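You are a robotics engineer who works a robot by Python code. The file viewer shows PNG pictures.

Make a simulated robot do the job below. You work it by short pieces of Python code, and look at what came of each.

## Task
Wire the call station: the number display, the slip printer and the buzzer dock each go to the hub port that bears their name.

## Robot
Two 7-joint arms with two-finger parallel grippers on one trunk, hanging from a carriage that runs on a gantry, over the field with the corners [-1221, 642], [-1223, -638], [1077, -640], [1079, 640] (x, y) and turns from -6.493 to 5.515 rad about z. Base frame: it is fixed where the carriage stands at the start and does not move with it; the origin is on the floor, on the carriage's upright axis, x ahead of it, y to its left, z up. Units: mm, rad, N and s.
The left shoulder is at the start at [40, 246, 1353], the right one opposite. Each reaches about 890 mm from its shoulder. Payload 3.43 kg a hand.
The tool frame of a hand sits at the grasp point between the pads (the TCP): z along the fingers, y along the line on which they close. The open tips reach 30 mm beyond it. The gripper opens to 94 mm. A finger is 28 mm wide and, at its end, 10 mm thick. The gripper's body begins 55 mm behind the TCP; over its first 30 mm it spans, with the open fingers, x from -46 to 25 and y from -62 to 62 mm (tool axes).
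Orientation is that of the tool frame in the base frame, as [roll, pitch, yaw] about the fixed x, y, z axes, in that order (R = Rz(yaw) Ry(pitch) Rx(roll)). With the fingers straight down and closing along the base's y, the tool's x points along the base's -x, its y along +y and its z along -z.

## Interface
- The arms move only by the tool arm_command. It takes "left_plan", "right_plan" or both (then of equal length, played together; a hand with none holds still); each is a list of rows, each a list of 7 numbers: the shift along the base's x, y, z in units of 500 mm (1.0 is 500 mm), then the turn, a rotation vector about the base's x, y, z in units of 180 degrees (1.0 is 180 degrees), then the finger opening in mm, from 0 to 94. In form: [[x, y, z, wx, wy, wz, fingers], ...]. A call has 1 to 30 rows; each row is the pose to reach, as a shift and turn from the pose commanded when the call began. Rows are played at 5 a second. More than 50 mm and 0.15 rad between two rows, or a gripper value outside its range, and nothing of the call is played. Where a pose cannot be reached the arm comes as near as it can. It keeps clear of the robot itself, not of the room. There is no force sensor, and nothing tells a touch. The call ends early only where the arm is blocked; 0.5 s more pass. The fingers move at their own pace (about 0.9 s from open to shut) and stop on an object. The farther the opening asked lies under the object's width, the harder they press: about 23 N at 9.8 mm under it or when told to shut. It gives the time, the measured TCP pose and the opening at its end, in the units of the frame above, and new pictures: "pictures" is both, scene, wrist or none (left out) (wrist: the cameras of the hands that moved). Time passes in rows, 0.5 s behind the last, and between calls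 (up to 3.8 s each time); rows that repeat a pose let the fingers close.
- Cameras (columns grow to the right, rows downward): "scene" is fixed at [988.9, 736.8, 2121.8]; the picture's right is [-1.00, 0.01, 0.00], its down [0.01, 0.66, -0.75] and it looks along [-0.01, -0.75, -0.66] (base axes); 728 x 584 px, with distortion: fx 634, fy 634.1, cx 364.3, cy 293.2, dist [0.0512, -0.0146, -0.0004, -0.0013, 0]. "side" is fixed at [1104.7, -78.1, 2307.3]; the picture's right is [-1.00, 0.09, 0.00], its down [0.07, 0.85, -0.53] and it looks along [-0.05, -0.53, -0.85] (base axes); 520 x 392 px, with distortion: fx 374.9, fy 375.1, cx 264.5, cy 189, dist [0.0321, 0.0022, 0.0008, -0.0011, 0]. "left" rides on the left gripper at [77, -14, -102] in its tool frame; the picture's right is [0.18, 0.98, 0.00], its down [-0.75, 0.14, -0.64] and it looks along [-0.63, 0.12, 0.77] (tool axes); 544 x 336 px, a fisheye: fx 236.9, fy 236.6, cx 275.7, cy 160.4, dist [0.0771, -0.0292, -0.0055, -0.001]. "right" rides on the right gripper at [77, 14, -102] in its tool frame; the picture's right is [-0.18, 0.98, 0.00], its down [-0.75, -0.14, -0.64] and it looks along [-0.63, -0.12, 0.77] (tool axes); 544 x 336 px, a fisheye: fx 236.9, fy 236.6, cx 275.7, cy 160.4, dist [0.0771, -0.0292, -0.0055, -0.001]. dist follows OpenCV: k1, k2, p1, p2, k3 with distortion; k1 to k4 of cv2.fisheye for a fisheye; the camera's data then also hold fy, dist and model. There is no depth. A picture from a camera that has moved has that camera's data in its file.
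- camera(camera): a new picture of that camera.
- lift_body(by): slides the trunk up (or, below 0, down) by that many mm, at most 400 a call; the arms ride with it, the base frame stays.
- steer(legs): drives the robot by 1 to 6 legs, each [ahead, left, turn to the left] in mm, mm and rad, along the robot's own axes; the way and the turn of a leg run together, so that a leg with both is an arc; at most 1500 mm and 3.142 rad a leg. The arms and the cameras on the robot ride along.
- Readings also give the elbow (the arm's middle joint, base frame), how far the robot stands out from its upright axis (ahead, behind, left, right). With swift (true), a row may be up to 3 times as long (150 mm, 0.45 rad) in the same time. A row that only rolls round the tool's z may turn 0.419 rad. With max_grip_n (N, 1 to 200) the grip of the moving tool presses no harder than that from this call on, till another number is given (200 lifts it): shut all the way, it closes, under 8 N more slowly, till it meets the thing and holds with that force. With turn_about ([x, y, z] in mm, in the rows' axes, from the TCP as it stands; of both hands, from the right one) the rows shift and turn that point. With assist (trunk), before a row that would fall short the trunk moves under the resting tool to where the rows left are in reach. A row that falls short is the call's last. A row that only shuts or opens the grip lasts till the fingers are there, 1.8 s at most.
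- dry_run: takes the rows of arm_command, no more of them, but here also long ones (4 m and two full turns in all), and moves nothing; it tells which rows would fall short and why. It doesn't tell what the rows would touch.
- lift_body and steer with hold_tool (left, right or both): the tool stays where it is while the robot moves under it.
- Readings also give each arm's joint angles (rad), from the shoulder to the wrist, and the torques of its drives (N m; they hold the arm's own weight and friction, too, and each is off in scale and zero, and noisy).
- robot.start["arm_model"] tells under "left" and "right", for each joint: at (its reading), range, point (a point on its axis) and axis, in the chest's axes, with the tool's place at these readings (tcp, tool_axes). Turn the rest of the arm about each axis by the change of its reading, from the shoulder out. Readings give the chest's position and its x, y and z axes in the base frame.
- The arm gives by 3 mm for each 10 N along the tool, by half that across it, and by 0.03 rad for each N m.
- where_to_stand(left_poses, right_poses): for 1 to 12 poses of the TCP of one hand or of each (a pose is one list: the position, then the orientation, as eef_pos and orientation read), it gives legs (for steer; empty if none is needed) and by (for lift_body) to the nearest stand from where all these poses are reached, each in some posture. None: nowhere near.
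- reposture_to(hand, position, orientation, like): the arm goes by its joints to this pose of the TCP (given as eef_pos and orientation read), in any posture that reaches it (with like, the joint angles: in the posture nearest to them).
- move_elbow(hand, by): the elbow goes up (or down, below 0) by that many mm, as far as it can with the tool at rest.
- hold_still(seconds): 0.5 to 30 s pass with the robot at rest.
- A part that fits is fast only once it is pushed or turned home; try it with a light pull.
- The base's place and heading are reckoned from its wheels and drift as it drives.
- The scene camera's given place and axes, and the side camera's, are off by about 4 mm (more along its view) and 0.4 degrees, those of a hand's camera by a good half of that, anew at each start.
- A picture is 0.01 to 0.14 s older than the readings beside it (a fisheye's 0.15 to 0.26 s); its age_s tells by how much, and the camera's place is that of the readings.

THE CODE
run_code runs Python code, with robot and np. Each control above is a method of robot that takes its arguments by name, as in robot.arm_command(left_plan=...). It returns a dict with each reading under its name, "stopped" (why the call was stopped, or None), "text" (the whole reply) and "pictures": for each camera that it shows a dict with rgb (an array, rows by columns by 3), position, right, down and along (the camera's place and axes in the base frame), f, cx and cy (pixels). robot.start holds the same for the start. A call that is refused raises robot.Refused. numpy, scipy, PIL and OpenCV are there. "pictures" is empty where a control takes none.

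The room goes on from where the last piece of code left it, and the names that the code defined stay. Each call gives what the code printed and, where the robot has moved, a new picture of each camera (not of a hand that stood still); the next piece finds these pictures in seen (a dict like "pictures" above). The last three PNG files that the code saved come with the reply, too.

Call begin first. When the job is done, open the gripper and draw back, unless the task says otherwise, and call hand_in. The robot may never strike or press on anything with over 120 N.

Request:
begin()

```text
The code runs in /workdir/runs/start0.
time_s: 0.0
left_eef_pos: [392.3, -15.5, 958.8]
left_orientation: [3.14, 0.0, -3.141]
left_finger_gap: 94.0
left_joint angles: [0.164, -0.106, -0.644, 1.801, 0.033, -1.997, 0.62]
left_joint torques: [11.1, -7.73, 0.31, 8.62, 0.05, -0.02, 0.1]
left_elbow: [117.6, 191.8, 1025.5]
right_eef_pos: [329.4, -490.6, 1030.6]
right_orientation: [-3.141, 0.0, -3.141]
right_finger_gap: 93.9
right_joint angles: [0.175, 1.606, -0.387, 2.018, -1.365, -0.061, 2.002]
right_joint torques: [9.41, 15.77, 8.06, 0.06, -0.13, 0.06, -0.04]
right_elbow: [68.4, -586.5, 1357.6]
trunk travel left (down, up): [-506.0, 275.0]
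robot x, y, heading: [-2.7, 0.3, -0.001]
stands out: [446.0, 94.0, 309.0, 653.0]
chest position: [1.0, 0.1, 1352.9]
chest axes: [[1.0, 0.0, 0.0], [0.0, 1.0, 0.0], [0.0, 0.0, 1.0]]
at 0 s; pictures: scene, right, left, side
```

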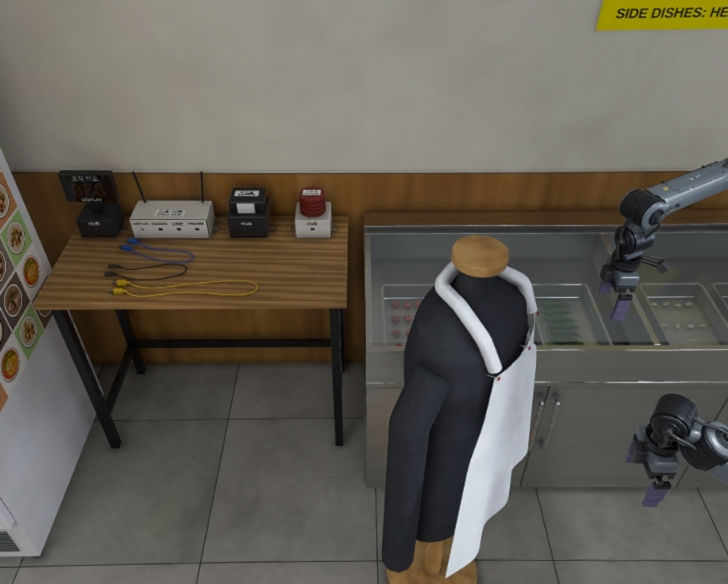

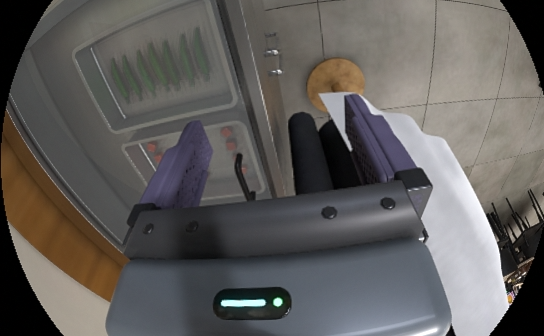

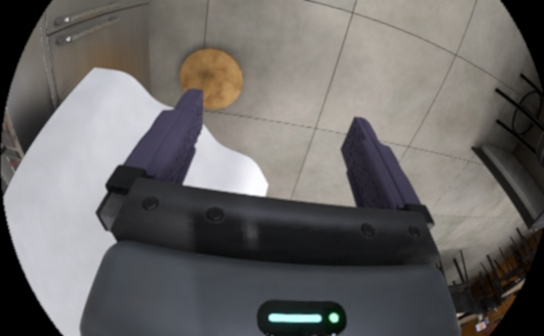

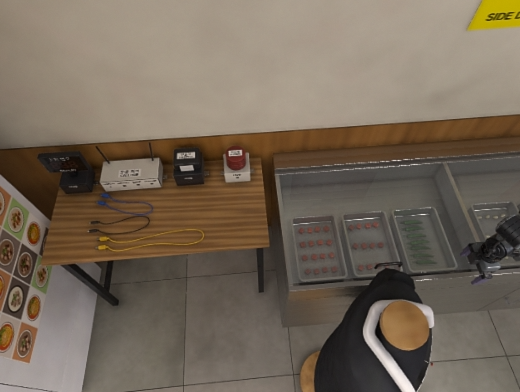

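```python
import numpy as np, cv2, json
from PIL import Image
s=robot.start
for k,v in s.items():
    if k=='pictures':
        for c,p in v.items():
            print(c,{kk:(vv if kk!='rgb' else vv.shape) for kk,vv in p.items()})
    else: print(k,v)
def crop(p,box,scale,name):
    im=Image.fromarray(p['rgb']).crop(box); im=im.resize((im.width*scale,im.height*scale),Image.LANCZOS); im.save(name)
crop(s['pictures']['scene'],(20,150,380,330),4,'a.png')
crop(s['pictures']['side'],(20,120,290,290),5,'b.png')
```

```text
stopped None
text time_s: 0.0
left_eef_pos: [392.3, -15.5, 958.8]
left_orientation: [3.14, 0.0, -3.141]
left_finger_gap: 94.0
left_joint angles: [0.164, -0.106, -0.644, 1.801, 0.033, -1.997, 0.62]
left_joint torques: [11.1, -7.73, 0.31, 8.62, 0.05, -0.02, 0.1]
left_elbow: [117.6, 191.8, 1025.5]
right_eef_pos: [329.4, -490.6, 1030.6]
right_orientation: [-3.141, 0.0, -3.141]
right_finger_gap: 93.9
right_joint angles: [0.175, 1.606, -0.387, 2.018, -1.365, -0.061, 2.002]
right_joint torques: [9.41, 15.77, 8.06, 0.06, -0.13, 0.06, -0.04]
right_elbow: [68.4, -586.5, 1357.6]
trunk travel left (down, up): [-506.0, 275.0]
robot x, y, heading: [-2.7, 0.3, -0.001]
stands out: [446.0, 94.0, 309.0, 653.0]
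chest position: [1.0, 0.1, 1352.9]
chest axes: [[1.0, 0.0, 0.0], [0.0, 1.0, 0.0], [0.0, 0.0, 1.0]]
time_s 0.0
left_eef_pos [392.3, -15.5, 958.8]
left_orientation [3.14, 0.0, -3.141]
left_finger_gap 94.0
left_joint angles [0.164, -0.106, -0.644, 1.801, 0.033, -1.997, 0.62]
left_joint torques [11.1, -7.73, 0.31, 8.62, 0.05, -0.02, 0.1]
left_elbow [117.6, 191.8, 1025.5]
right_eef_pos [329.4, -490.6, 1030.6]
right_orientation [-3.141, 0.0, -3.141]
right_finger_gap 93.9
right_joint angles [0.175, 1.606, -0.387, 2.018, -1.365, -0.061, 2.002]
right_joint torques [9.41, 15.77, 8.06, 0.06, -0.13, 0.06, -0.04]
right_elbow [68.4, -586.5, 1357.6]
trunk travel left (down, up) [-506.0, 275.0]
robot x, y, heading [-2.7, 0.3, -0.001]
stands out [446.0, 94.0, 309.0, 653.0]
chest position [1.0, 0.1, 1352.9]
chest axes [[1.0, 0.0, 0.0], [0.0, 1.0, 0.0], [0.0, 0.0, 1.0]]
scene {'position': array([ 988.9,  736.8, 2121.8]), 'right': array([-0.9999,  0.011 ,  0.    ]), 'down': array([ 0.0073,  0.657 , -0.7539]), 'along': array([-0.0083, -0.7538, -0.657 ]), 'f': 634.0, 'cx': 364.3, 'cy': 293.2, 'fy': 634.1, 'dist': array([ 0.0512, -0.0146, -0.0004, -0.0013,  0.    ]), 'model': 'radial', 'age_s': 0.094, 'rgb': (584, 728, 3)}
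right {'position': array([ 253.5, -476.1, 1133.6]), 'right': array([1.829e-01, 9.831e-01, 8.000e-04]), 'down': array([ 0.7536, -0.1407,  0.6421]), 'along': array([ 0.6314, -0.1169, -0.7666]), 'f': 236.9, 'cx': 275.7, 'cy': 160.4, 'fy': 236.6, 'dist': array([ 0.0771, -0.0292, -0.0055, -0.001 ]), 'model': 'fisheye', 'age_s': 0.195, 'rgb': (336, 544, 3)}
left {'position': array([ 315.5,  -28.3, 1059.3]), 'right': array([-1.825e-01,  9.832e-01,  1.000e-04]), 'down': array([0.7537, 0.1399, 0.6422]), 'along': array([ 0.6314,  0.1172, -0.7665]), 'f': 236.9, 'cx': 275.7, 'cy': 160.4, 'fy': 236.6, 'dist': array([ 0.0771, -0.0292, -0.0055, -0.001 ]), 'model': 'fisheye', 'age_s': 0.218, 'rgb': (336, 544, 3)}
side {'position': array([1104.7,  -78.1, 2307.3]), 'right': array([-0.9962,  0.0866,  0.    ]), 'down': array([ 0.0735,  0.8451, -0.5296]), 'along': array([-0.0459, -0.5276, -0.8483]), 'f': 374.9, 'cx': 264.5, 'cy': 189.0, 'fy': 375.1, 'dist': array([ 0.0321,  0.0022,  0.0008, -0.0011,  0.    ]), 'model': 'radial', 'age_s': 0.111, 'rgb': (392, 520, 3)}
arm_model {'left': {'at': [0.16354, -0.10629, -0.64368, 1.80135, 0.03368, -1.99578, 0.62029], 'range': [[-1.15192, 2.96706], [-0.40143, 2.56563], [-2.56563, 2.56563], [0.03491, 2.51327], [-1.46608, 1.46608], [-2.00713, 2.00713], [-3.00197, 3.00197]], 'point': [[40.0, 173.2, 0.0], [40.0, 246.2, 0.0], [56.4, 235.4, -99.7], [119.2, 191.6, -326.3], [333.8, 26.5, -238.2], [391.8, -14.9, -205.9], [391.8, -14.9, -260.9]], 'axis': [[0.0, -1.0, 0.0], [0.9867, 0.0, 0.1628], [-0.1618, 0.1061, 0.9811], [-0.606, -0.7954, -0.0139], [-0.3355, 0.2397, 0.911], [-0.5813, -0.8137, 0.0], [-0.0001, 0.0, 1.0]], 'slides': [False, False, False, False, False, False, False], 'tcp': [391.8, -14.9, -395.9], 'tool_axes': [[-1.0, 0.0001, -0.0001], [0.0001, 1.0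, 0.0], [0.0001, 0.0, -1.0]]}, 'right': {'at': [0.17436, 1.60535, -0.38711, 2.0176, -1.36415, -0.06039, 2.00172], 'range': [[-1.15192, 2.96706], [-0.40143, 2.56563], [-2.56563, 2.56563], [0.03491, 2.51327], [-1.46608, 1.46608], [-2.00713, 2.00713], [-3.00197, 3.00197]], 'point': [[40.0, -173.2, 0.0], [40.0, -246.2, 0.0], [39.4, -347.8, 3.5], [68.5, -585.2, 5.0], [331.8, -494.6, -54.9], [329.8, -490.4, -132.9], [329.8, -490.4, -187.9]], 'axis': [[0.0, -1.0, 0.0], [-0.9848, 0.0, -0.1735], [-0.006, -0.9994, 0.034], [0.2111, 0.032, 0.9769], [0.4169, -0.9069, -0.0604], [0.9086, 0.4177, 0.0], [0.0, 0.0, -1.0]], 'slides': [False, False, False, False, False, False, False], 'tcp': [329.8, -490.4, -322.9], 'tool_axes': [[-1.0, 0.0, 0.0], [0.0, 1.0, 0.0], [0.0, 0.0, -1.0]]}}
at 0 s; pictures: a.png, b.png
```

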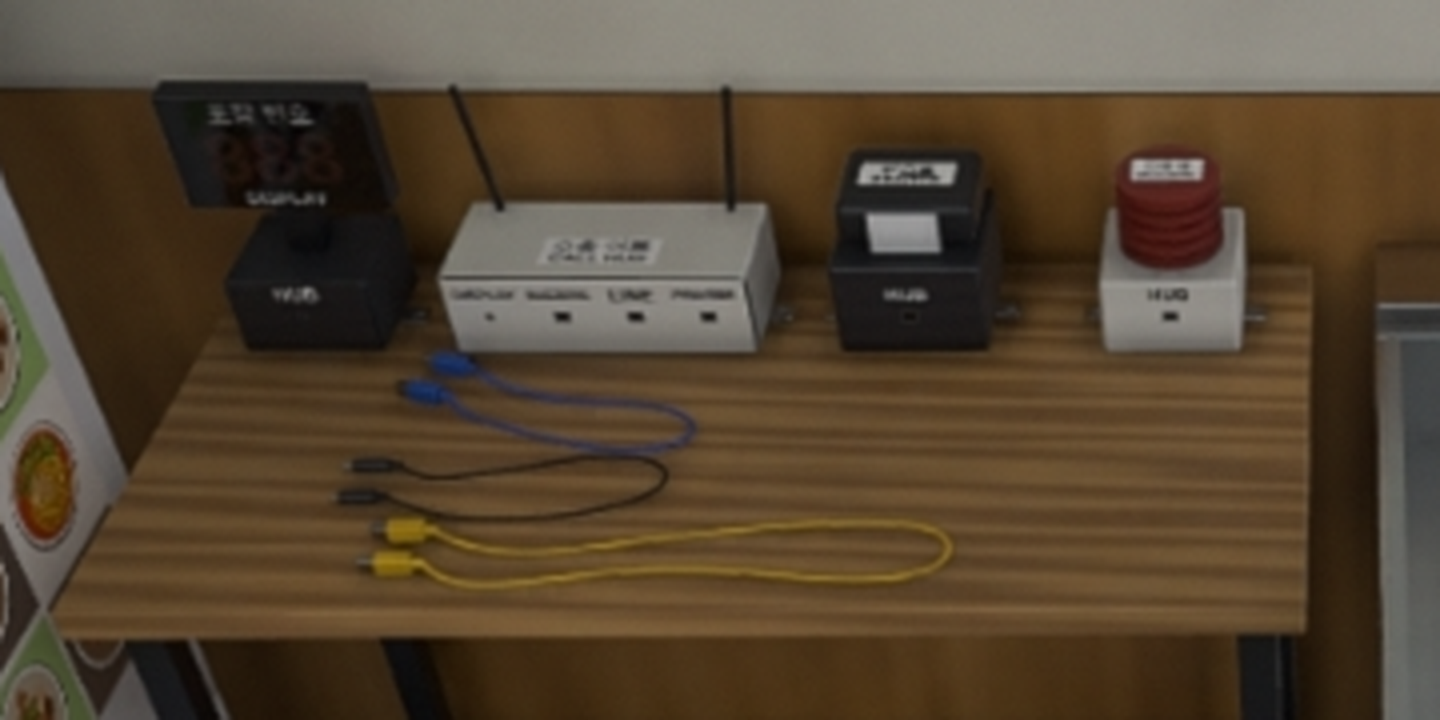

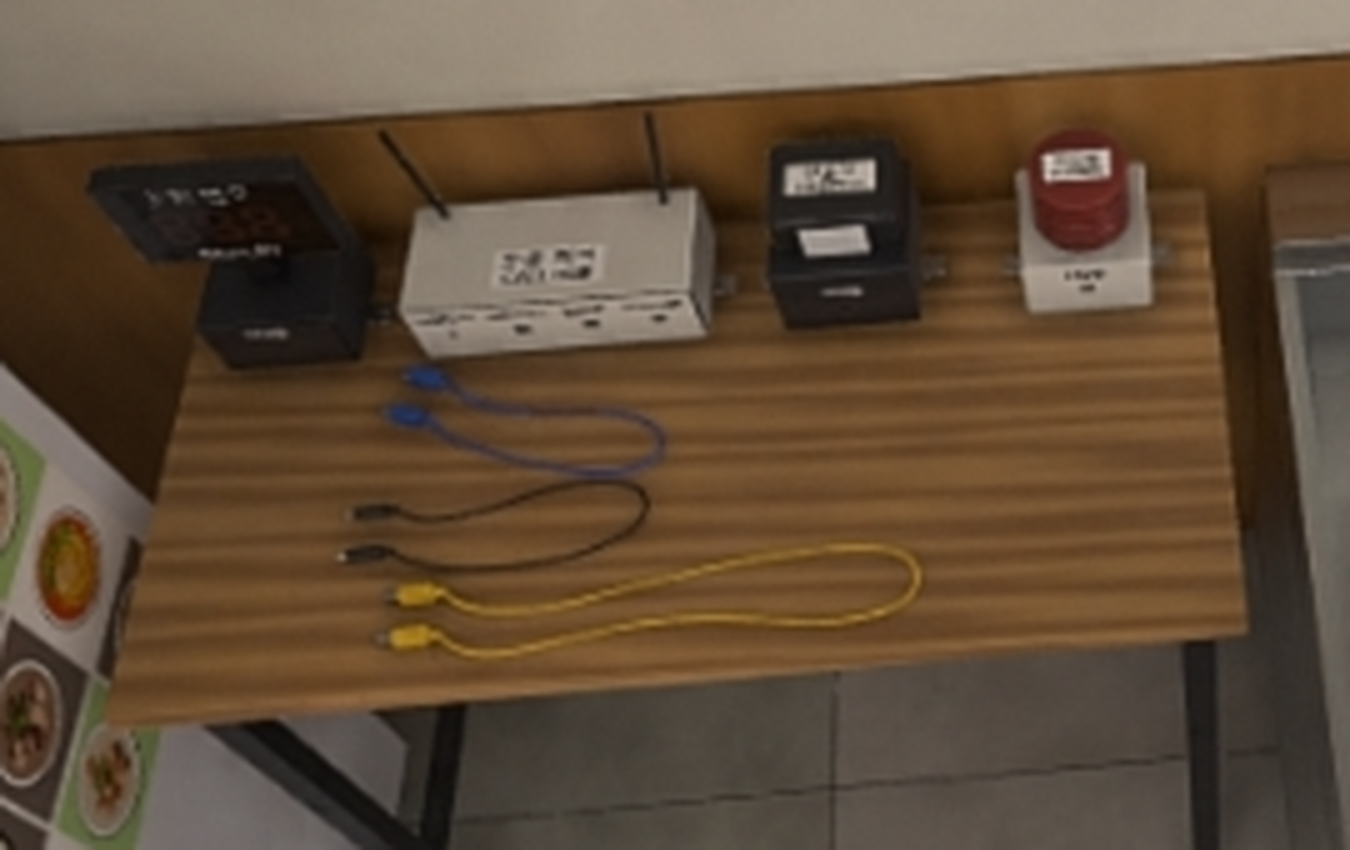

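```python
from scipy.spatial.transform import Rotation as Rot
def K(p): return np.array([[p['f'],0,p['cx']],[0,p.get('fy',p['f']),p['cy']],[0,0,1.]])
def Rc(p):
    R=np.array([p['right'],p['down'],p['along']],float).T
    u,_,vt=np.linalg.svd(R); return u@vt
def ray(p,uv):
    uv=np.array(uv,float).reshape(-1,1,2)
    if p['model']=='fisheye': n=cv2.fisheye.undistortPoints(uv,K(p),np.array(p['dist'],float))
    else: n=cv2.undistortPoints(uv,K(p),np.array(p['dist'],float))
    d=np.c_[n.reshape(-1,2),np.ones(len(n))]@Rc(p).T
    d/=np.linalg.norm(d,axis=1)[:,None]
    return d[0] if len(d)==1 else d
def proj(p,X):
    X=np.array(X,float).reshape(-1,3); c=(X-p['position'])@Rc(p)
    if p['model']=='fisheye':
        r=np.hypot(c[:,0],c[:,1]); th=np.arctan2(r,c[:,2]); k=p['dist']
        td=th*(1+k[0]*th**2+k[1]*th**4+k[2]*th**6+k[3]*th**8)
        uv=np.c_[p['f']*td*c[:,0]/np.maximum(r,1e-9)+p['cx'],p['fy']*td*c[:,1]/np.maximum(r,1e-9)+p['cy']]
    else: uv=cv2.projectPoints(c,np.zeros(3),np.zeros(3),K(p),np.array(p['dist'],float))[0].reshape(-1,2)
    return uv[0] if len(uv)==1 else uv
def onplane(p,uv,val,ax=2):
    d=ray(p,uv); return p['position']+d*(val-p['position'][ax])/d[ax]
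def tri(obs):
    A=np.zeros((3,3));b=np.zeros(3)
    for p,uv in obs:
        d=ray(p,uv);M=np.eye(3)-np.outer(d,d);A+=M;b+=M@p['position']
    X=np.linalg.solve(A,b)
    return X,[np.round(proj(p,X)-uv,1) for p,uv in obs]
np.set_printoptions(precision=2,suppress=True,linewidth=160)
S0=s['pictures']['scene'];D0=s['pictures']['side']
fa=lambda u,v:(20+(u+.5)/4-.5,150+(v+.5)/4-.5)
fb=lambda u,v:(20+(u+.5)/5-.5,120+(v+.5)/5-.5)
for n,a,b in [('tbl FR',(1305,630),(1247,630)),('tbl FL',(52,637),(104,724)),('tbl BR',(1311,268),(1202,191)),
 ('hub DISPLAY',(490,317),(453,334)),('hub BUZZ',(563,317),(522,329)),('hub LINE',(636,317),(591,323)),('hub PRN',(709,317),(659,318)),('buzz',(1170,316),(1088,288)),
 ('blue1',(452,364),(425,378)),('blue2',(423,392),(405,415)),('blk1',(372,465),(373,512)),('blk2',(358,497),(366,554)),('y1',(405,530),(416,595)),('y2',(394,564),(410,637)),
 ('ant1',(453,88),(383,132)),('ant2',(727,88),(648,114)),('dispTL',(155,90),(92,180)),('hubTFL',(441,277),(401,312)),('hubTFR',(748,277),(697,288)),('hubBFR',(757,351),(703,337))]:
    print(n,*tri([(S0,fa(*a)),(D0,fb(*b))]))
print('manq top',*tri([(S0,(480,253)),(D0,(404,322))]))
print('manq base',onplane(s['pictures']['left'],(211,78),30),onplane(s['pictures']['right'],(336,86),30))
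```

```text
tbl FR [1029.18 -733.29  783.45] [array([ 0.4, -0.1]), array([-0.3,  0.1])]
tbl FL [1993.3  -735.72  783.73] [array([0.3, 0. ]), array([-0.2,  0. ])]
tbl BR [ 1029.78 -1192.16   811.47] [array([-0.1,  0. ]), array([ 0.1, -0. ])]
hub DISPLAY [ 1724.54 -1054.29   858.18] [array([0.2, 0. ]), array([-0.1,  0. ])]
hub BUZZ [ 1663.46 -1054.63   857.76] [array([0.2, 0. ]), array([-0.1,  0. ])]
hub LINE [ 1602.73 -1057.08   855.81] [array([0.2, 0. ]), array([-0.2,  0. ])]
hub PRN [ 1541.46 -1057.62   855.22] [array([0.2, 0. ]), array([-0.1,  0. ])]
buzz [ 1147.87 -1056.86   854.88] [array([ 0.2, -0. ]), array([-0.1,  0. ])]
blue1 [ 1756.81 -1028.67   827.7 ] [array([0.3, 0. ]), array([-0.2,  0. ])]
blue2 [1770.93 -991.9   825.6 ] [array([0.5, 0.1]), array([-0.4,  0. ])]
blk1 [1785.54 -895.53  824.15] [array([0.7, 0.1]), array([-0.5,  0.1])]
blk2 [1785.19 -854.88  823.91] [array([0.7, 0.1]), array([-0.5,  0.1])]
y1 [1735.71 -810.4   826.52] [array([0.6, 0. ]), array([-0.4,  0.1])]
y2 [1735.58 -773.24  823.39] [array([0.3, 0. ]), array([-0.2,  0. ])]
ant1 [ 1745.48 -1165.48  1014.01] [array([0.5, 0.1]), array([-0.4,  0. ])]
ant2 [ 1518.66 -1167.    1013.51] [array([0.2, 0. ]), array([-0.1,  0. ])]
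dispTL [ 1960.37 -1108.27  1044.48] [array([0.8, 0.2]), array([-0.7, -0. ])]
hubTFL [ 1755.5  -1054.15   899.22] [array([0.2, 0. ]), array([-0.1,  0. ])]
hubTFR [ 1500.39 -1061.03   893.83] [array([0.8, 0. ]), array([-0.6,  0.1])]
hubBFR [ 1508.01 -1056.5    820.13] [array([-0.4, -0. ]), array([ 0.3, -0. ])]
manq top [ 748.33 -260.68 1355.94] [array([ 0.2, -0.1]), array([-0.2,  0. ])]
manq base [ 733.62 -251.41   30.  ] [ 741.78 -260.62   30.  ]
at 0 s; pictures: none, as the robot has not moved
```

```python
import time
r=robot.lift_body(by=270)
print(r['text'])
for uv,uv2,n in []: pass
print([m for m in dir(robot) if not m.startswith('_')])
```

```text
time_s: 3.8
left_eef_pos: [392.8, -13.3, 1226.6]
left_orientation: [3.14, 0.0, -3.141]
left_finger_gap: 94.0
left_joint angles: [0.164, -0.105, -0.646, 1.803, 0.038, -1.997, 0.616]
left_joint torques: [11.61, -8.88, 0.63, 8.89, 0.06, -0.09, 0.05]
left_elbow: [118.1, 190.7, 1293.2]
right_eef_pos: [329.9, -489.8, 1300.6]
right_orientation: [-3.141, 0.0, -3.141]
right_finger_gap: 93.9
right_joint angles: [0.188, 1.604, -0.398, 2.018, -1.368, -0.059, 2.002]
right_joint torques: [9.9, 15.63, 8.18, -0.2, -0.13, 0.11, 0.03]
right_elbow: [68.5, -585.0, 1627.0]
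trunk travel left (down, up): [-776.0, 5.0]
robot x, y, heading: [-2.7, 0.3, -0.001]
stands out: [446.0, 94.0, 309.0, 653.0]
chest position: [-0.1, -0.1, 1622.3]
chest axes: [[1.0, 0.0, 0.0], [0.0, 1.0, 0.0], [0.0, 0.0, 1.0]]
['Refused', 'start']
at 4 s; pictures: scene, right, left, side
```

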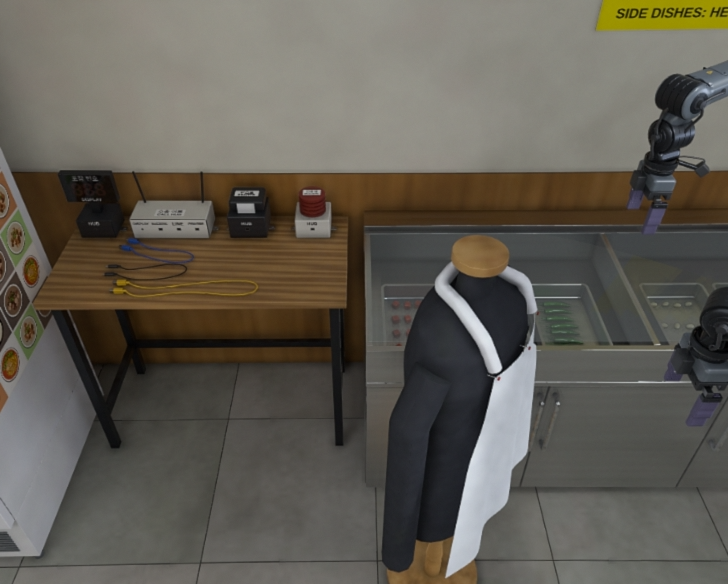

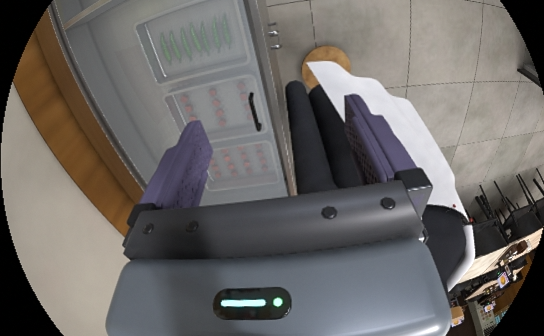

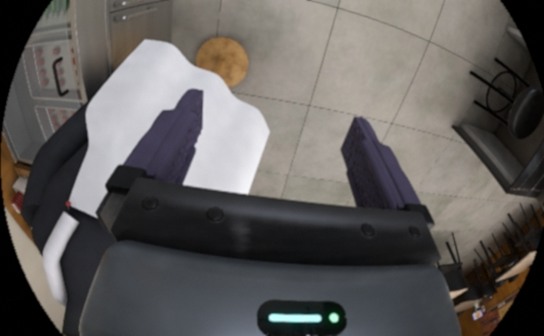

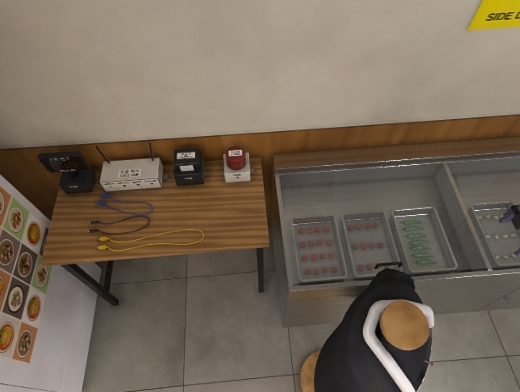

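```python
from scipy.optimize import least_squares
AM=s['arm_model']
def fk(h,q,full=False):
    m=AM[h];R=np.eye(3);t=np.zeros(3);pts=[]
    for i in range(7):
        a=np.array(m['axis'][i]);a=a/np.linalg.norm(a);p=np.array(m['point'][i])
        pts.append(R@p+t)
        Ri=Rot.from_rotvec(a*(q[i]-m['at'][i])).as_matrix()
        t=R@(p-Ri@p)+t;R=R@Ri
    P=R@np.array(m['tcp'])+t;T=R@np.array(m['tool_axes']).T
    return (P,T,np.array(pts)) if full else (P,T)
ST={}
def upd(r):
    for k,v in r.items():
        if k not in('pictures','text'): ST[k]=v
    if r.get('stopped'): print('STOPPED:',r['stopped']); print(r['text'][-600:])
    return r
upd(r)
def pos(h): return np.array(ST[h+'_eef_pos'],float)
def ori(h): return Rot.from_euler('xyz',ST[h+'_orientation']).as_matrix()
def eul(R): return [float(x) for x in Rot.from_matrix(R).as_euler('xyz')]
def gap(h): return ST[h+'_finger_gap']
def q(h): return np.array(ST[h+'_joint angles'])
def chest(): return np.array(ST['chest position']),np.array(ST['chest axes']).T
GR={'left':94,'right':94}
def show():
    for h in('left','right'):
        print(h,pos(h),np.array(ST[h+'_orientation']),'gap',gap(h),'q',q(h),'elb',ST[h+'_elbow'])
    print('base',ST['robot x, y, heading'],'chest',ST['chest position'],'out',ST['stands out'],'t',ST['time_s'])
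for h in('left','right'):
    P,T=fk(h,q(h));c,C=chest();print(c+C@P,pos(h),eul(C@T))
r=upd(robot.steer(legs=[[0,450,0]]));show()
```

```text
[ 391.34  -15.02 1226.78] [ 392.8  -13.3 1226.6] [-3.141496484533344, 8.715688510219088e-05, 3.139046825939525]
[ 329.47 -490.15 1299.86] [ 329.9 -489.8 1300.6] [3.1404574997041848, -0.001328542186122883, -3.1413678693572016]
left [ 390.   431.5 1226.6] [ 3.14  0.   -3.14] gap 94.0 q [ 0.16 -0.1  -0.65  1.8   0.04 -2.    0.62] elb [119.0, 640.1, 1295.3]
right [ 330.   -44.4 1301. ] [-3.14  0.   -3.14] gap 93.9 q [ 0.19  1.61 -0.4   2.02 -1.37 -0.06  2.  ] elb [64.4, -138.8, 1626.2]
base [-0.2, 447.4, 0.001] chest [0.6, 445.6, 1622.2] out [446.0, 94.0, 309.0, 653.0] t 6.6
at 7 s; pictures: scene, right, left, side
```

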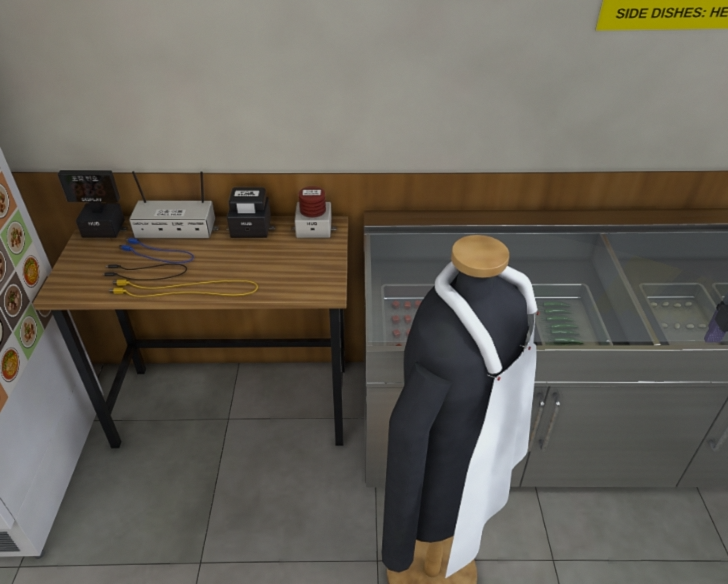

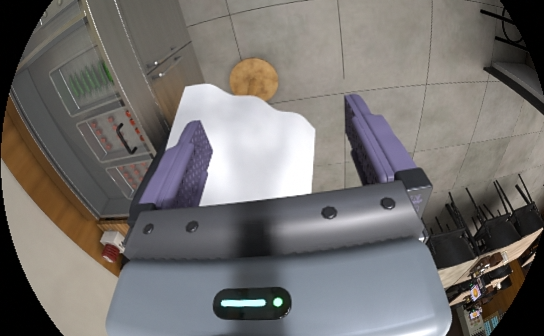

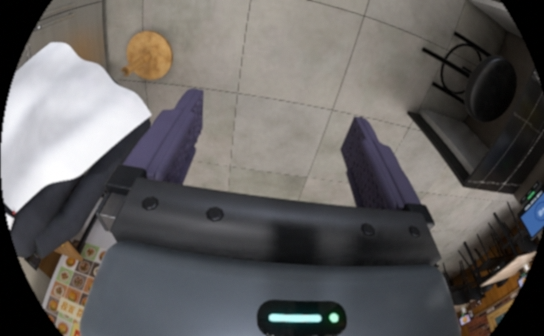

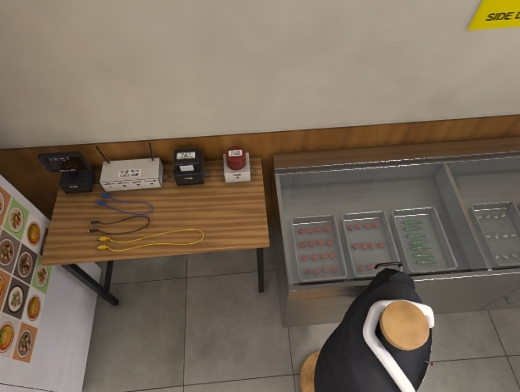

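```python
print('near shoulder',[onplane(S0,(425,372),z) for z in (1150,1200,1250)])
print('arm end',[onplane(S0,(398,565),z) for z in (600,700,800)])
print('clip',*tri([(S0,(497,377)),(D0,(414,391))]))
print('clip2',*tri([(S0,(534,313)),(D0,(432,331))]))
print('fridge',onplane(S0,(44,553),0),onplane(S0,(365,485),0),onplane(S0,(235,363),0))
print('case',*tri([(S0,(365,228)),(D0,(275,171))]),*tri([(S0,(366,345)),(D0,(288,287))]))
def toolR(az,tilt,roll=0):
    # az: heading the plug points to; tilt: fingers lean toward that heading
    R0=np.diag([-1.,1,-1])
    return Rot.from_euler('z',az).as_matrix()@Rot.from_euler('x',roll).as_matrix()@Rot.from_euler('y',-tilt).as_matrix()@R0
def ik(h,P,R,c,C,q0=None,n=12,seed=0,w=0.02):
    rg=np.array(AM[h]['range']);mid=rg.mean(1);half=(rg[:,1]-rg[:,0])/2
    Pc=C.T@(np.array(P)-c);Rr=C.T@R;rs=np.random.RandomState(seed);out=[]
    def f(qq,w):
        p,T=fk(h,qq);return np.r_[(p-Pc)/100,Rot.from_matrix(T@Rr.T).as_rotvec()*2,w*((qq-mid)/half)**3]
    for i in range(n):
        x0=np.clip(q0,rg[:,0]+1e-3,rg[:,1]-1e-3) if(q0 is not None and i==0) else mid+half*rs.uniform(-.8,.8,7)
        so=least_squares(f,x0,bounds=(rg[:,0],rg[:,1]),args=(w,),max_nfev=60)
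        e=np.linalg.norm(f(so.x,0))
        if e<0.02 and not any(np.abs(o[1]-so.x).max()<0.3 for o in out):
            out.append((np.min(np.minimum(so.x-rg[:,0],rg[:,1]-so.x)),so.x,c+C@fk(h,so.x,True)[2][3]))
    return sorted(out,key=lambda o:-o[0])
print(toolR(-np.pi/2,0.5))
t0=time.time()
for hd in(-1.2,-1.57):
  for z in (1200,1350):
    c=np.array([1075,-638,z]);C=Rot.from_euler('z',hd).as_matrix();print('==',hd,z)
    for n,P,R in[('pickY',(1735,-790,845),toolR(0,.4)),('pickB',(1757,-1020,845),toolR(0,.4)),('disp',(1880,-1025,875),toolR(-1.57,.4)),('hub',(1600,-1025,875),toolR(-1.57,.4)),('buzz',(1148,-1025,875),toolR(-1.57,.4))]:
        o=ik('left',P,R,c,C,n=5);print(n,[(round(a,2),b,e.round()) for a,b,e in o[:2]])
print(time.time()-t0)
```

```text
near shoulder [array([ 855.45, -132.16, 1150.  ]), array([ 862.32,  -87.45, 1200.  ]), array([ 869.19,  -42.74, 1250.  ])]
arm end [array([898.37,  -1.03, 600.  ]), array([904.32,  47.45, 700.  ]), array([910.27,  95.93, 800.  ])]
clip [ 702.19 -123.88 1145.77] [array([ 3.6, -1.1]), array([-2.8,  0.5])]
clip2 [ 613.38 -262.84 1190.  ] [array([-0.5,  0.2]), array([ 0.4, -0.1])]
fridge [2071.04 -357.38    0.  ] [ 971.32 -597.37    0.  ] [ 1550.29 -1224.97     0.  ]
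case [  966.09 -1093.51   830.3 ] [array([ 0., -0.]), array([-0.,  0.])] [ 970.05 -534.43  817.07] [array([-0.,  0.]), array([ 0., -0.])]
[[-0.    1.    0.  ]
 [ 0.88  0.   -0.48]
 [-0.48  0.   -0.88]]
== -1.2 1200
pickY [(np.float64(0.24), array([-0.07,  0.32,  0.47,  1.98,  0.2 , -1.77,  0.59]), array([1431., -548.,  881.])), (np.float64(0.15), array([-0.71,  2.16, -0.07,  1.95, -0.74, -0.25, -2.85]), array([1635., -620., 1321.]))]
pickB [(np.float64(0.35), array([ 0.55,  0.4 , -0.1 ,  1.27,  0.46, -1.65,  0.66]), array([1509., -717.,  950.])), (np.float64(0.09), array([ 1.28,  0.79, -1.37,  1.  , -1.37, -0.56,  2.92]), array([1615., -740., 1133.]))]
disp [(np.float64(0.23), array([ 1.52,  0.71, -2.33,  0.38, -0.64,  0.85,  1.41]), array([1606., -765., 1165.]))]
hub [(np.float64(0.43), array([ 1.36,  1.11, -1.54,  1.72, -1.04, -0.19,  1.74]), array([1652., -644., 1164.])), (np.float64(0.05), array([ 2.03, -0.14,  2.51,  1.75,  0.78, -0.06,  2.82]), array([1407., -889., 1328.]))]
buzz [(np.float64(0.18), array([ 0.35,  0.06, -1.04,  2.  ,  0.33, -1.83,  0.38]), array([1360., -712.,  887.])), (np.float64(0.0), array([ 2.02, -0.19, -2.21,  1.97, -0.81, -0.24, -3.  ]), array([1346., -901., 1325.]))]
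== -1.2 1350
pickY [(np.float64(0.64), array([-0.13,  0.24,  0.43,  1.67,  0.08, -1.36,  0.74]), array([1401., -538., 1023.])), (np.float64(0.24), array([ 0.18,  1.2 , -0.63,  1.58, -0.98, -0.75,  2.76]), array([1624., -521., 1215.]))]
pickB [(np.float64(0.76), array([ 0.68,  0.54, -0.42,  0.79, -0.69, -1.11,  1.93]), array([1546., -721., 1136.])), (np.float64(0.68), array([ 0.54,  0.27, -0.01,  0.89,  0.35, -1.24,  0.75]), array([1475., -735., 1087.]))]
disp []
hub [(np.float64(0.57), array([ 0.69,  0.92, -0.98,  1.44, -0.9 , -0.4 ,  1.32]), array([1612., -641., 1187.])), (np.float64(0.03), array([ 1.65, -0.09,  2.54,  1.47,  0.71, -0.23,  2.92]), array([1429., -908., 1350.]))]
buzz [(np.float64(0.54), array([ 0.29,  0.14, -0.98,  1.71, -0.52, -1.4 ,  1.17]), array([1380., -684., 1030.]))]
== -1.57 1200
pickY [(np.float64(0.26), array([-0.27,  0.13,  1.03,  2.1 ,  0.41, -1.75,  0.23]), array([1392., -605.,  875.])), (np.float64(0.16), array([-0.26,  2.22, -1.06,  2.11, -0.27, -0.29, -2.84]), array([1608., -739., 1373.]))]
pickB [(np.float64(0.47), array([ 1.44,  0.07,  1.77,  1.52,  0.97, -0.12, -1.54]), array([ 1375., -1010.,  1151.])), (np.float64(0.29), array([-0.83,  2.18, -0.14,  1.57, -0.69,  0.04, -2.71]), array([1601., -839., 1306.]))]
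disp [(np.float64(0.45), array([ 1.19,  1.46, -1.45,  0.79, -1.02,  0.38,  1.  ]), array([1654., -743., 1178.])), (np.float64(0.08), array([2.04, 1.04, 2.49, 0.92, 0.72, 0.56, 2.51]), array([1623., -828., 1248.]))]
hub [(np.float64(0.49), array([ 0.49,  1.78, -0.92,  2.02, -0.73, -0.13,  1.85]), array([1658., -673., 1249.])), (np.float64(0.32), array([ 2.08,  0.23,  2.25,  2.01,  0.89, -0.18,  2.57]), array([1424., -971., 1339.]))]
buzz [(np.float64(0.24), array([ 1.92,  0.18, -2.2 ,  2.22, -1.07, -0.41, -2.77]), array([ 1358., -1001.,  1299.])), (np.float64(0.12), array([ 0.2 ,  0.33, -0.82,  2.26,  0.23, -1.89,  0.65]), array([1409., -765.,  883.]))]
== -1.57 1350
pickY [(np.float64(0.32), array([ 0.11, -0.08,  1.22,  1.74,  0.82, -1.21, -0.51]), array([1324., -727., 1013.])), (np.float64(0.02), array([ 2.17,  2.3 , -2.54,  1.73, -0.88, -0.8 ,  2.51]), array([1586., -518., 1209.]))]
pickB [(np.float64(0.58), array([ 0.32,  0.25,  0.65,  1.17,  0.88, -1.17, -0.  ]), array([1424., -802., 1051.])), (np.float64(0.52), array([ 0.05,  0.79,  0.22,  1.15, -0.95, -1.11,  2.18]), array([1566., -720., 1118.]))]
disp [(np.float64(0.41), array([ 0.88,  1.16, -1.74,  0.44, -0.43,  0.7 ,  1.35]), array([1620., -800., 1243.]))]
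hub [(np.float64(0.77), array([-0.32,  1.39, -0.28,  1.74, -0.59, -0.28,  1.54]), array([1653., -684., 1274.])), (np.float64(0.76), array([ 0.16,  1.49, -0.86,  1.75, -0.48, -0.24,  1.63]), array([1657., -706., 1301.]))]
buzz [(np.float64(0.55), array([ 0.08,  0.39, -0.83,  1.96, -0.11, -1.46,  1.  ]), array([1429., -724., 1031.])), (np.float64(0.0), array([ 1.54,  0.14, -2.34,  1.92, -0.89, -0.67, -3.  ]), array([ 1347., -1015.,  1318.]))]
5.295536279678345
at 7 s; pictures: none, as the robot has not moved
```

```python
def rows_to(h,way,step=40,rstep=0.12,start=None):
    # way: list of (P,R,grip); deltas from the measured pose
    P0,R0=(pos(h),ori(h)) if start is None else start
    rows=[];Pp,Rp=P0,R0
    for P,R,g in way:
        P=Pp if P is None else np.array(P,float);R=Rp if R is None else R;g=GR[h] if g is None else g
        rv=Rot.from_matrix(R@Rp.T).as_rotvec()
        n=max(1,int(np.ceil(max(np.linalg.norm(P-Pp)/step,np.linalg.norm(rv)/rstep)-1e-6)))
        for i in range(1,n+1):
            p=Pp+(P-Pp)*i/n;Ri=Rot.from_rotvec(rv*i/n).as_matrix()@Rp
            rows.append([*map(float,(p-P0)/500),*map(float,Rot.from_matrix(Ri@R0.T).as_rotvec()/np.pi),float(g)])
        Pp,Rp=P,R
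    return rows
def play(h,rows,pictures='none',**kw):
    r=None
    while rows:
        ch,rows=rows[:30],rows[30:]
        a={h+'_plan':ch}
        if pictures!='none' and not rows:a['pictures']=pictures
        r=upd(robot.arm_command(**a,**kw));GR[h]=ch[-1][6]
        if r.get('stopped'):break
        l=np.array(ch[-1]);Rl=Rot.from_rotvec(l[3:6]*np.pi)
        rows=[[*map(float,np.array(x[:3])-l[:3]),*map(float,(Rot.from_rotvec(np.array(x[3:6])*np.pi)*Rl.inv()).as_rotvec()/np.pi),x[6]] for x in rows]
    return r
def go(h,P=None,R=None,g=None,step=40,rstep=0.12,**kw):
    return play(h,rows_to(h,[(P,R,g)],step,rstep),**kw)
def dry(h,way):
    rows=rows_to(h,way,100,0.3)[:30]
    print(robot.dry_run(**{h+'_plan':rows})['text'])
r=go('right',pos('right')+[0,200,150]);print(r['text']);show()
```

```text
time_s: 9.8
left_eef_pos: [390.5, 432.0, 1227.5]
left_orientation: [3.14, 0.0, -3.141]
left_finger_gap: 94.0
left_joint angles: [0.166, -0.105, -0.646, 1.805, 0.038, -2.0, 0.616]
left_joint torques: [10.68, -8.66, 0.54, 8.96, 0.02, 0.04, 0.02]
left_elbow: [118.4, 639.5, 1294.9]
right_eef_pos: [330.2, 155.9, 1449.2]
right_orientation: [-3.141, 0.0, -3.141]
right_finger_gap: 93.9
right_joint angles: [-0.415, 2.225, 0.559, 2.438, -1.124, 0.403, 2.848]
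right_joint torques: [11.55, 7.35, 5.48, -4.18, -0.2, 0.15, -0.04]
right_elbow: [153.6, -58.2, 1813.4]
right joints allow a turn about the tool's z of: [0.175, -5.76]
trunk travel left (down, up): [-775.0, 6.0]
robot x, y, heading: [-0.2, 447.8, 0.001]
stands out: [446.0, 94.0, 309.0, 584.0]
chest position: [-0.3, 446.9, 1621.7]
chest axes: [[1.0, 0.0, 0.0], [0.0, 1.0, 0.0], [0.0, 0.0, 1.0]]
left [ 390.5  432.  1227.5] [ 3.14  0.   -3.14] gap 94.0 q [ 0.17 -0.1  -0.65  1.8   0.04 -2.    0.62] elb [118.4, 639.5, 1294.9]
right [ 330.2  155.9 1449.2] [-3.14  0.   -3.14] gap 93.9 q [-0.41  2.23  0.56  2.44 -1.12  0.4   2.85] elb [153.6, -58.2, 1813.4]
base [-0.2, 447.8, 0.001] chest [-0.3, 446.9, 1621.7] out [446.0, 94.0, 309.0, 584.0] t 9.8
at 10 s; pictures: scene, right, side
```

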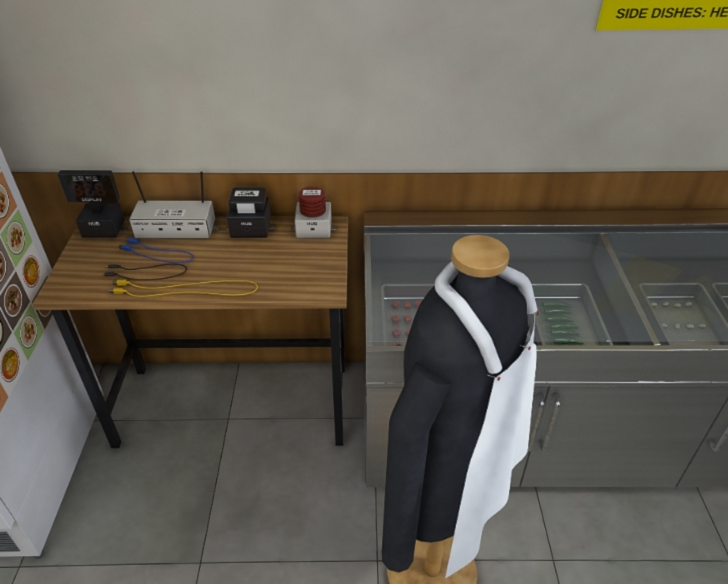

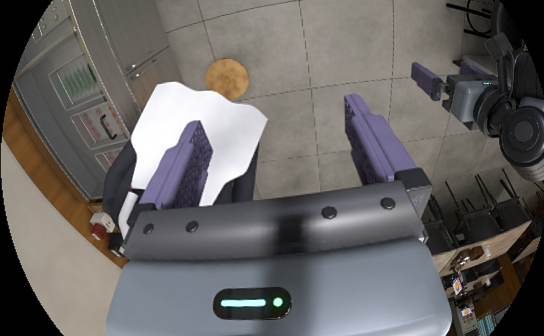

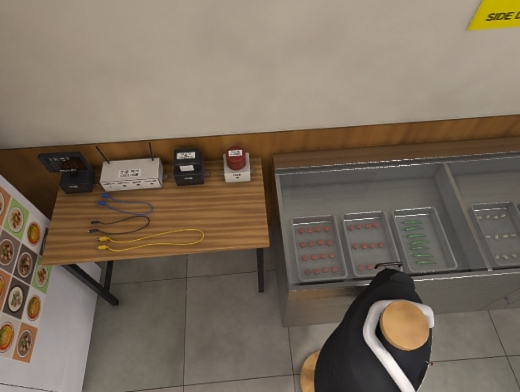

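```python
r=upd(robot.steer(legs=[[1070,0,0],[0,-450,0]]));show()
```

```text
left [1471.    -1.1 1226.9] [-3.14  0.   -3.12] gap 94.0 q [ 0.17 -0.1  -0.65  1.8   0.04 -2.    0.62] elb [1194.8, 197.3, 1293.3]
right [1413.5 -279.7 1449.7] [ 3.14  0.   -3.12] gap 93.9 q [-0.41  2.23  0.56  2.44 -1.12  0.41  2.85] elb [1241.6, -495.2, 1812.0]
base [1078.5, 5.0, 0.02] chest [1077.5, 5.1, 1622.1] out [446.0, 94.0, 309.0, 584.0] t 17.8
at 18 s; pictures: scene, right, left, side
```

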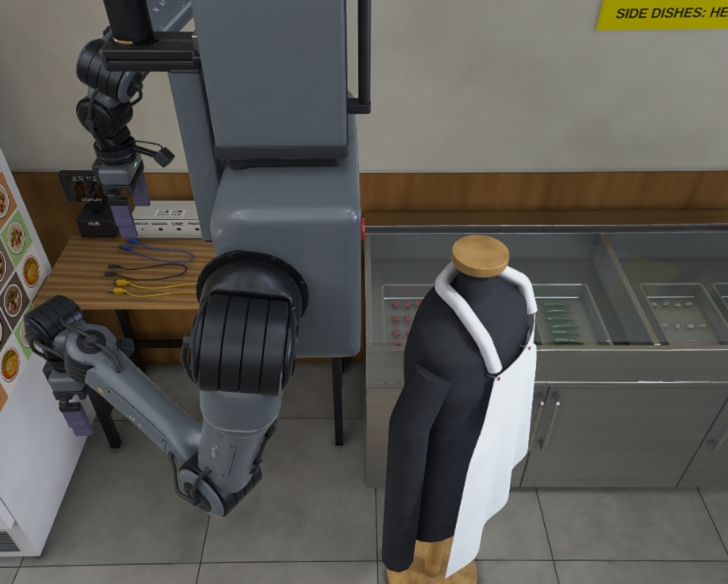

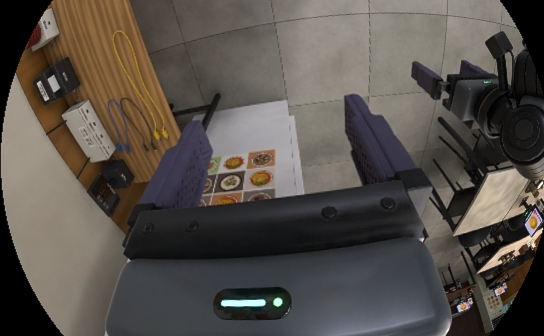

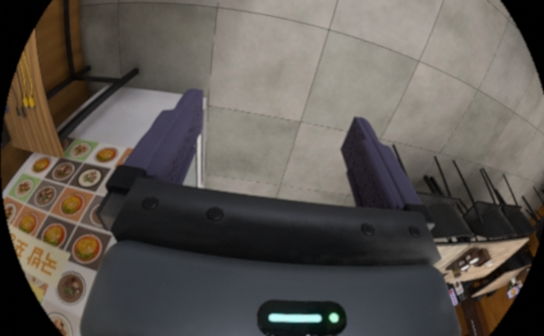

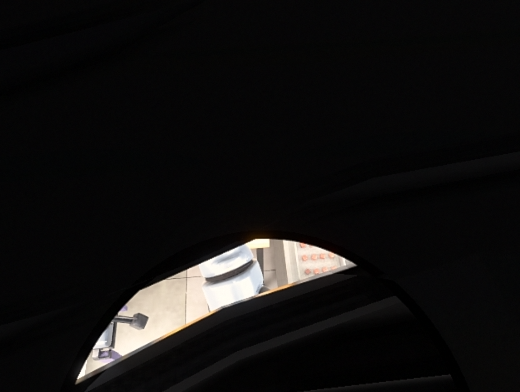

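```python
def base(): return np.array(ST['robot x, y, heading'])
def drive(x,y):
    b=base();d=np.array([x,y])-b[:2];c,sn=np.cos(b[2]),np.sin(b[2])
    return upd(robot.steer(legs=[[float(c*d[0]+sn*d[1]),float(-sn*d[0]+c*d[1]),0]]))
def turn(hd): return upd(robot.steer(legs=[[0,0,float(hd-base()[2])]]))
r=drive(1070,-470);show()
if not r['stopped']:
    r=turn(-1.4);show()
```

```text
left [1460.1 -479.5 1227.2] [ 3.14 -0.   -3.13] gap 94.0 q [ 0.17 -0.1  -0.65  1.8   0.04 -2.    0.62] elb [1182.6, -273.1, 1296.1]
right [1401.6 -757.6 1451. ] [ 3.14  0.   -3.13] gap 93.9 q [-0.41  2.23  0.56  2.44 -1.12  0.41  2.85] elb [1226.4, -973.7, 1812.9]
base [1066.2, -469.9, 0.015] chest [1067.0, -470.6, 1622.7] out [446.0, 94.0, 309.0, 584.0] t 20.7
left [1129.7 -856.6 1226.3] [-3.14  0.    1.77] gap 94.0 q [ 0.17 -0.1  -0.65  1.8   0.04 -2.    0.62] elb [1277.9, -552.7, 1294.1]
right [ 846.1 -851.4 1449.3] [3.14 0.   1.77] gap 93.9 q [-0.41  2.23  0.56  2.44 -1.12  0.41  2.85] elb [601.4, -720.4, 1811.3]
base [1067.1, -468.0, -1.373] chest [1067.0, -470.4, 1622.7] out [446.0, 94.0, 309.0, 584.0] t 24.6
at 25 s; pictures: scene, right, left, side
```

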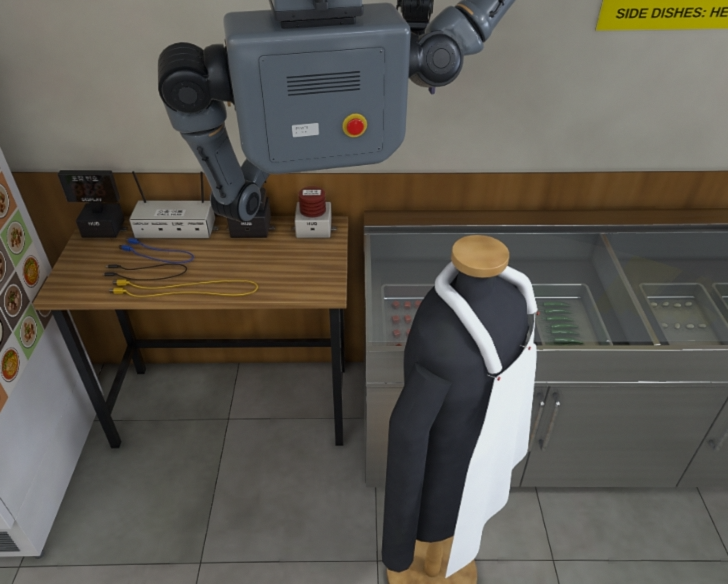

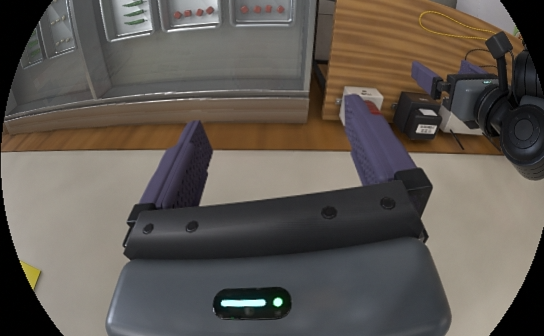

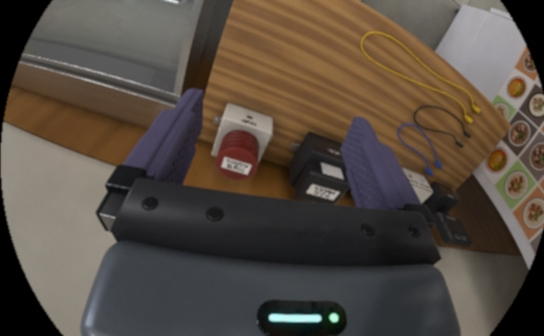

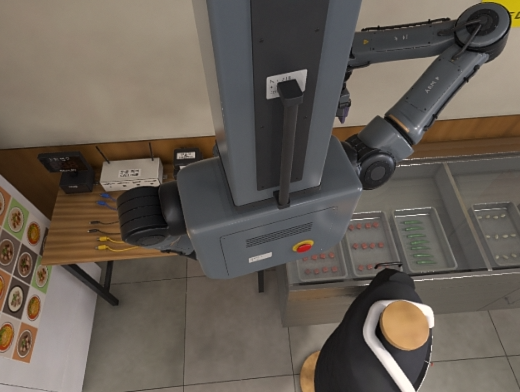

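```python
r=drive(1074,-636);show()
r=turn(-1.45);show()
r=upd(robot.lift_body(by=-130));show()
```

```text
left [ 1138.1 -1021.7  1227.6] [3.14 0.   1.77] gap 94.0 q [ 0.17 -0.1  -0.64  1.8   0.04 -2.    0.62] elb [1284.7, -712.7, 1293.4]
right [  852.6 -1017.9  1449.8] [3.14 0.   1.77] gap 93.9 q [-0.41  2.23  0.56  2.44 -1.12  0.41  2.85] elb [612.2, -886.8, 1814.9]
base [1070.8, -636.2, -1.367] chest [1073.4, -635.3, 1622.6] out [446.0, 94.0, 309.0, 584.0] t 26.1
left [ 1104.9 -1025.7  1226.3] [3.14 0.   1.69] gap 94.0 q [ 0.17 -0.1  -0.65  1.8   0.04 -2.    0.62] elb [1279.2, -732.5, 1296.1]
right [ 823.6 -996.1 1450.5] [3.14 0.   1.69] gap 93.9 q [-0.41  2.23  0.56  2.44 -1.12  0.41  2.85] elb [589.8, -846.7, 1812.1]
base [1072.0, -632.3, -1.449] chest [1073.4, -635.0, 1622.6] out [446.0, 94.0, 309.0, 584.0] t 27.1
left [ 1106.  -1024.7  1096.9] [3.14 0.   1.69] gap 94.0 q [ 0.16 -0.1  -0.64  1.8   0.04 -2.    0.62] elb [1280.2, -729.2, 1164.6]
right [ 822.7 -997.9 1319.9] [3.14 0.   1.69] gap 93.9 q [-0.42  2.23  0.56  2.44 -1.12  0.4   2.85] elb [590.0, -845.3, 1683.0]
base [1072.0, -632.2, -1.449] chest [1073.0, -633.3, 1492.5] out [446.0, 94.0, 309.0, 584.0] t 29.3
at 29 s; pictures: scene, right, left, side
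```

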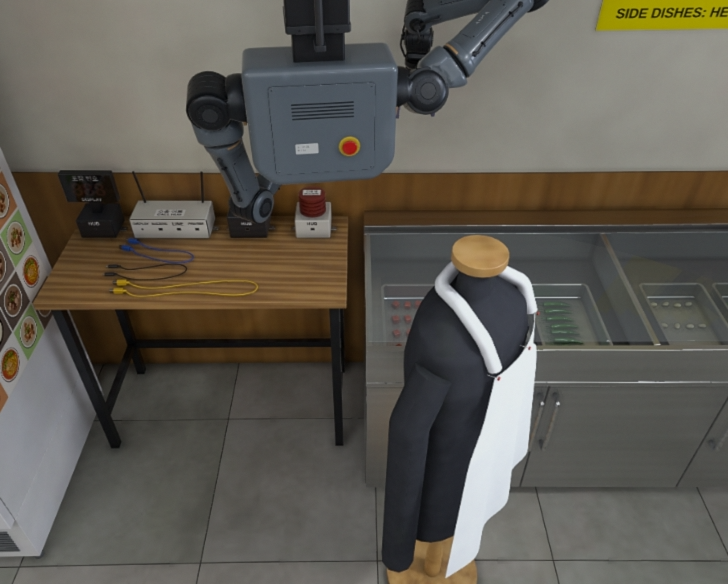

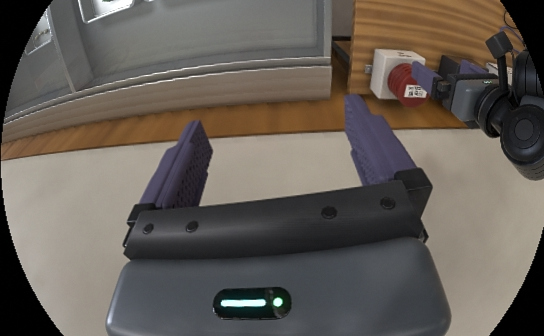

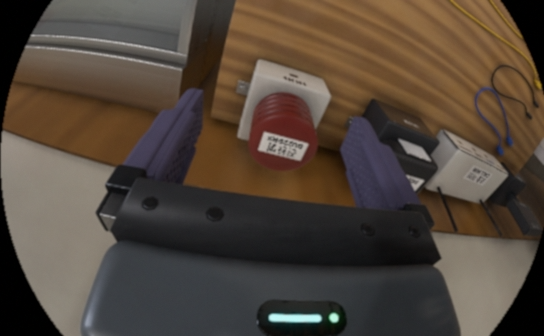

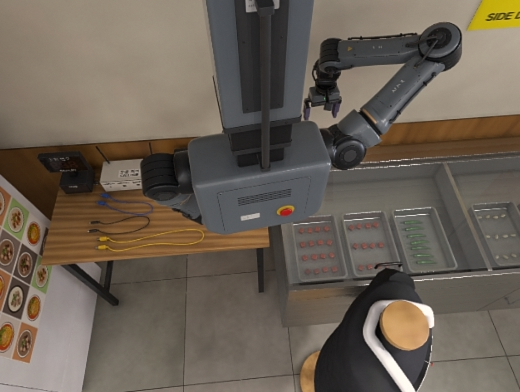

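```python
H=-np.pi/2
way=[((1300,-960,1180),toolR(H,0.3),94),((1620,-930,1180),toolR(H,0.4),94)]
dry('left',way)
r=play('left',rows_to('left',way));show()
```

```text
left hand would fall short: row 1, 2, 3, 4, 5, 6, 7 (row 1: joint 6 at its end (1 is at the shoulder); short by 44.0 mm and 0.07 rad; another posture of the arm reaches the last pose; with assist the robot looks for a place from which the rows are in reach)
left [ 1139.4 -1016.3  1108.7] [-3.13  0.05  1.67] gap 94.0 q [ 0.13 -0.02 -0.63  1.94  0.08 -2.01  0.54] elb [1303.1, -714.1, 1159.9]
right [ 822.8 -997.7 1319.6] [3.14 0.   1.69] gap 93.9 q [-0.41  2.23  0.56  2.44 -1.12  0.4   2.85] elb [591.5, -847.3, 1682.1]
base [1072.0, -632.2, -1.449] chest [1073.1, -633.2, 1492.0] out [433.0, 94.0, 314.0, 584.0] t 30.1
at 30 s; pictures: scene, left, side
```

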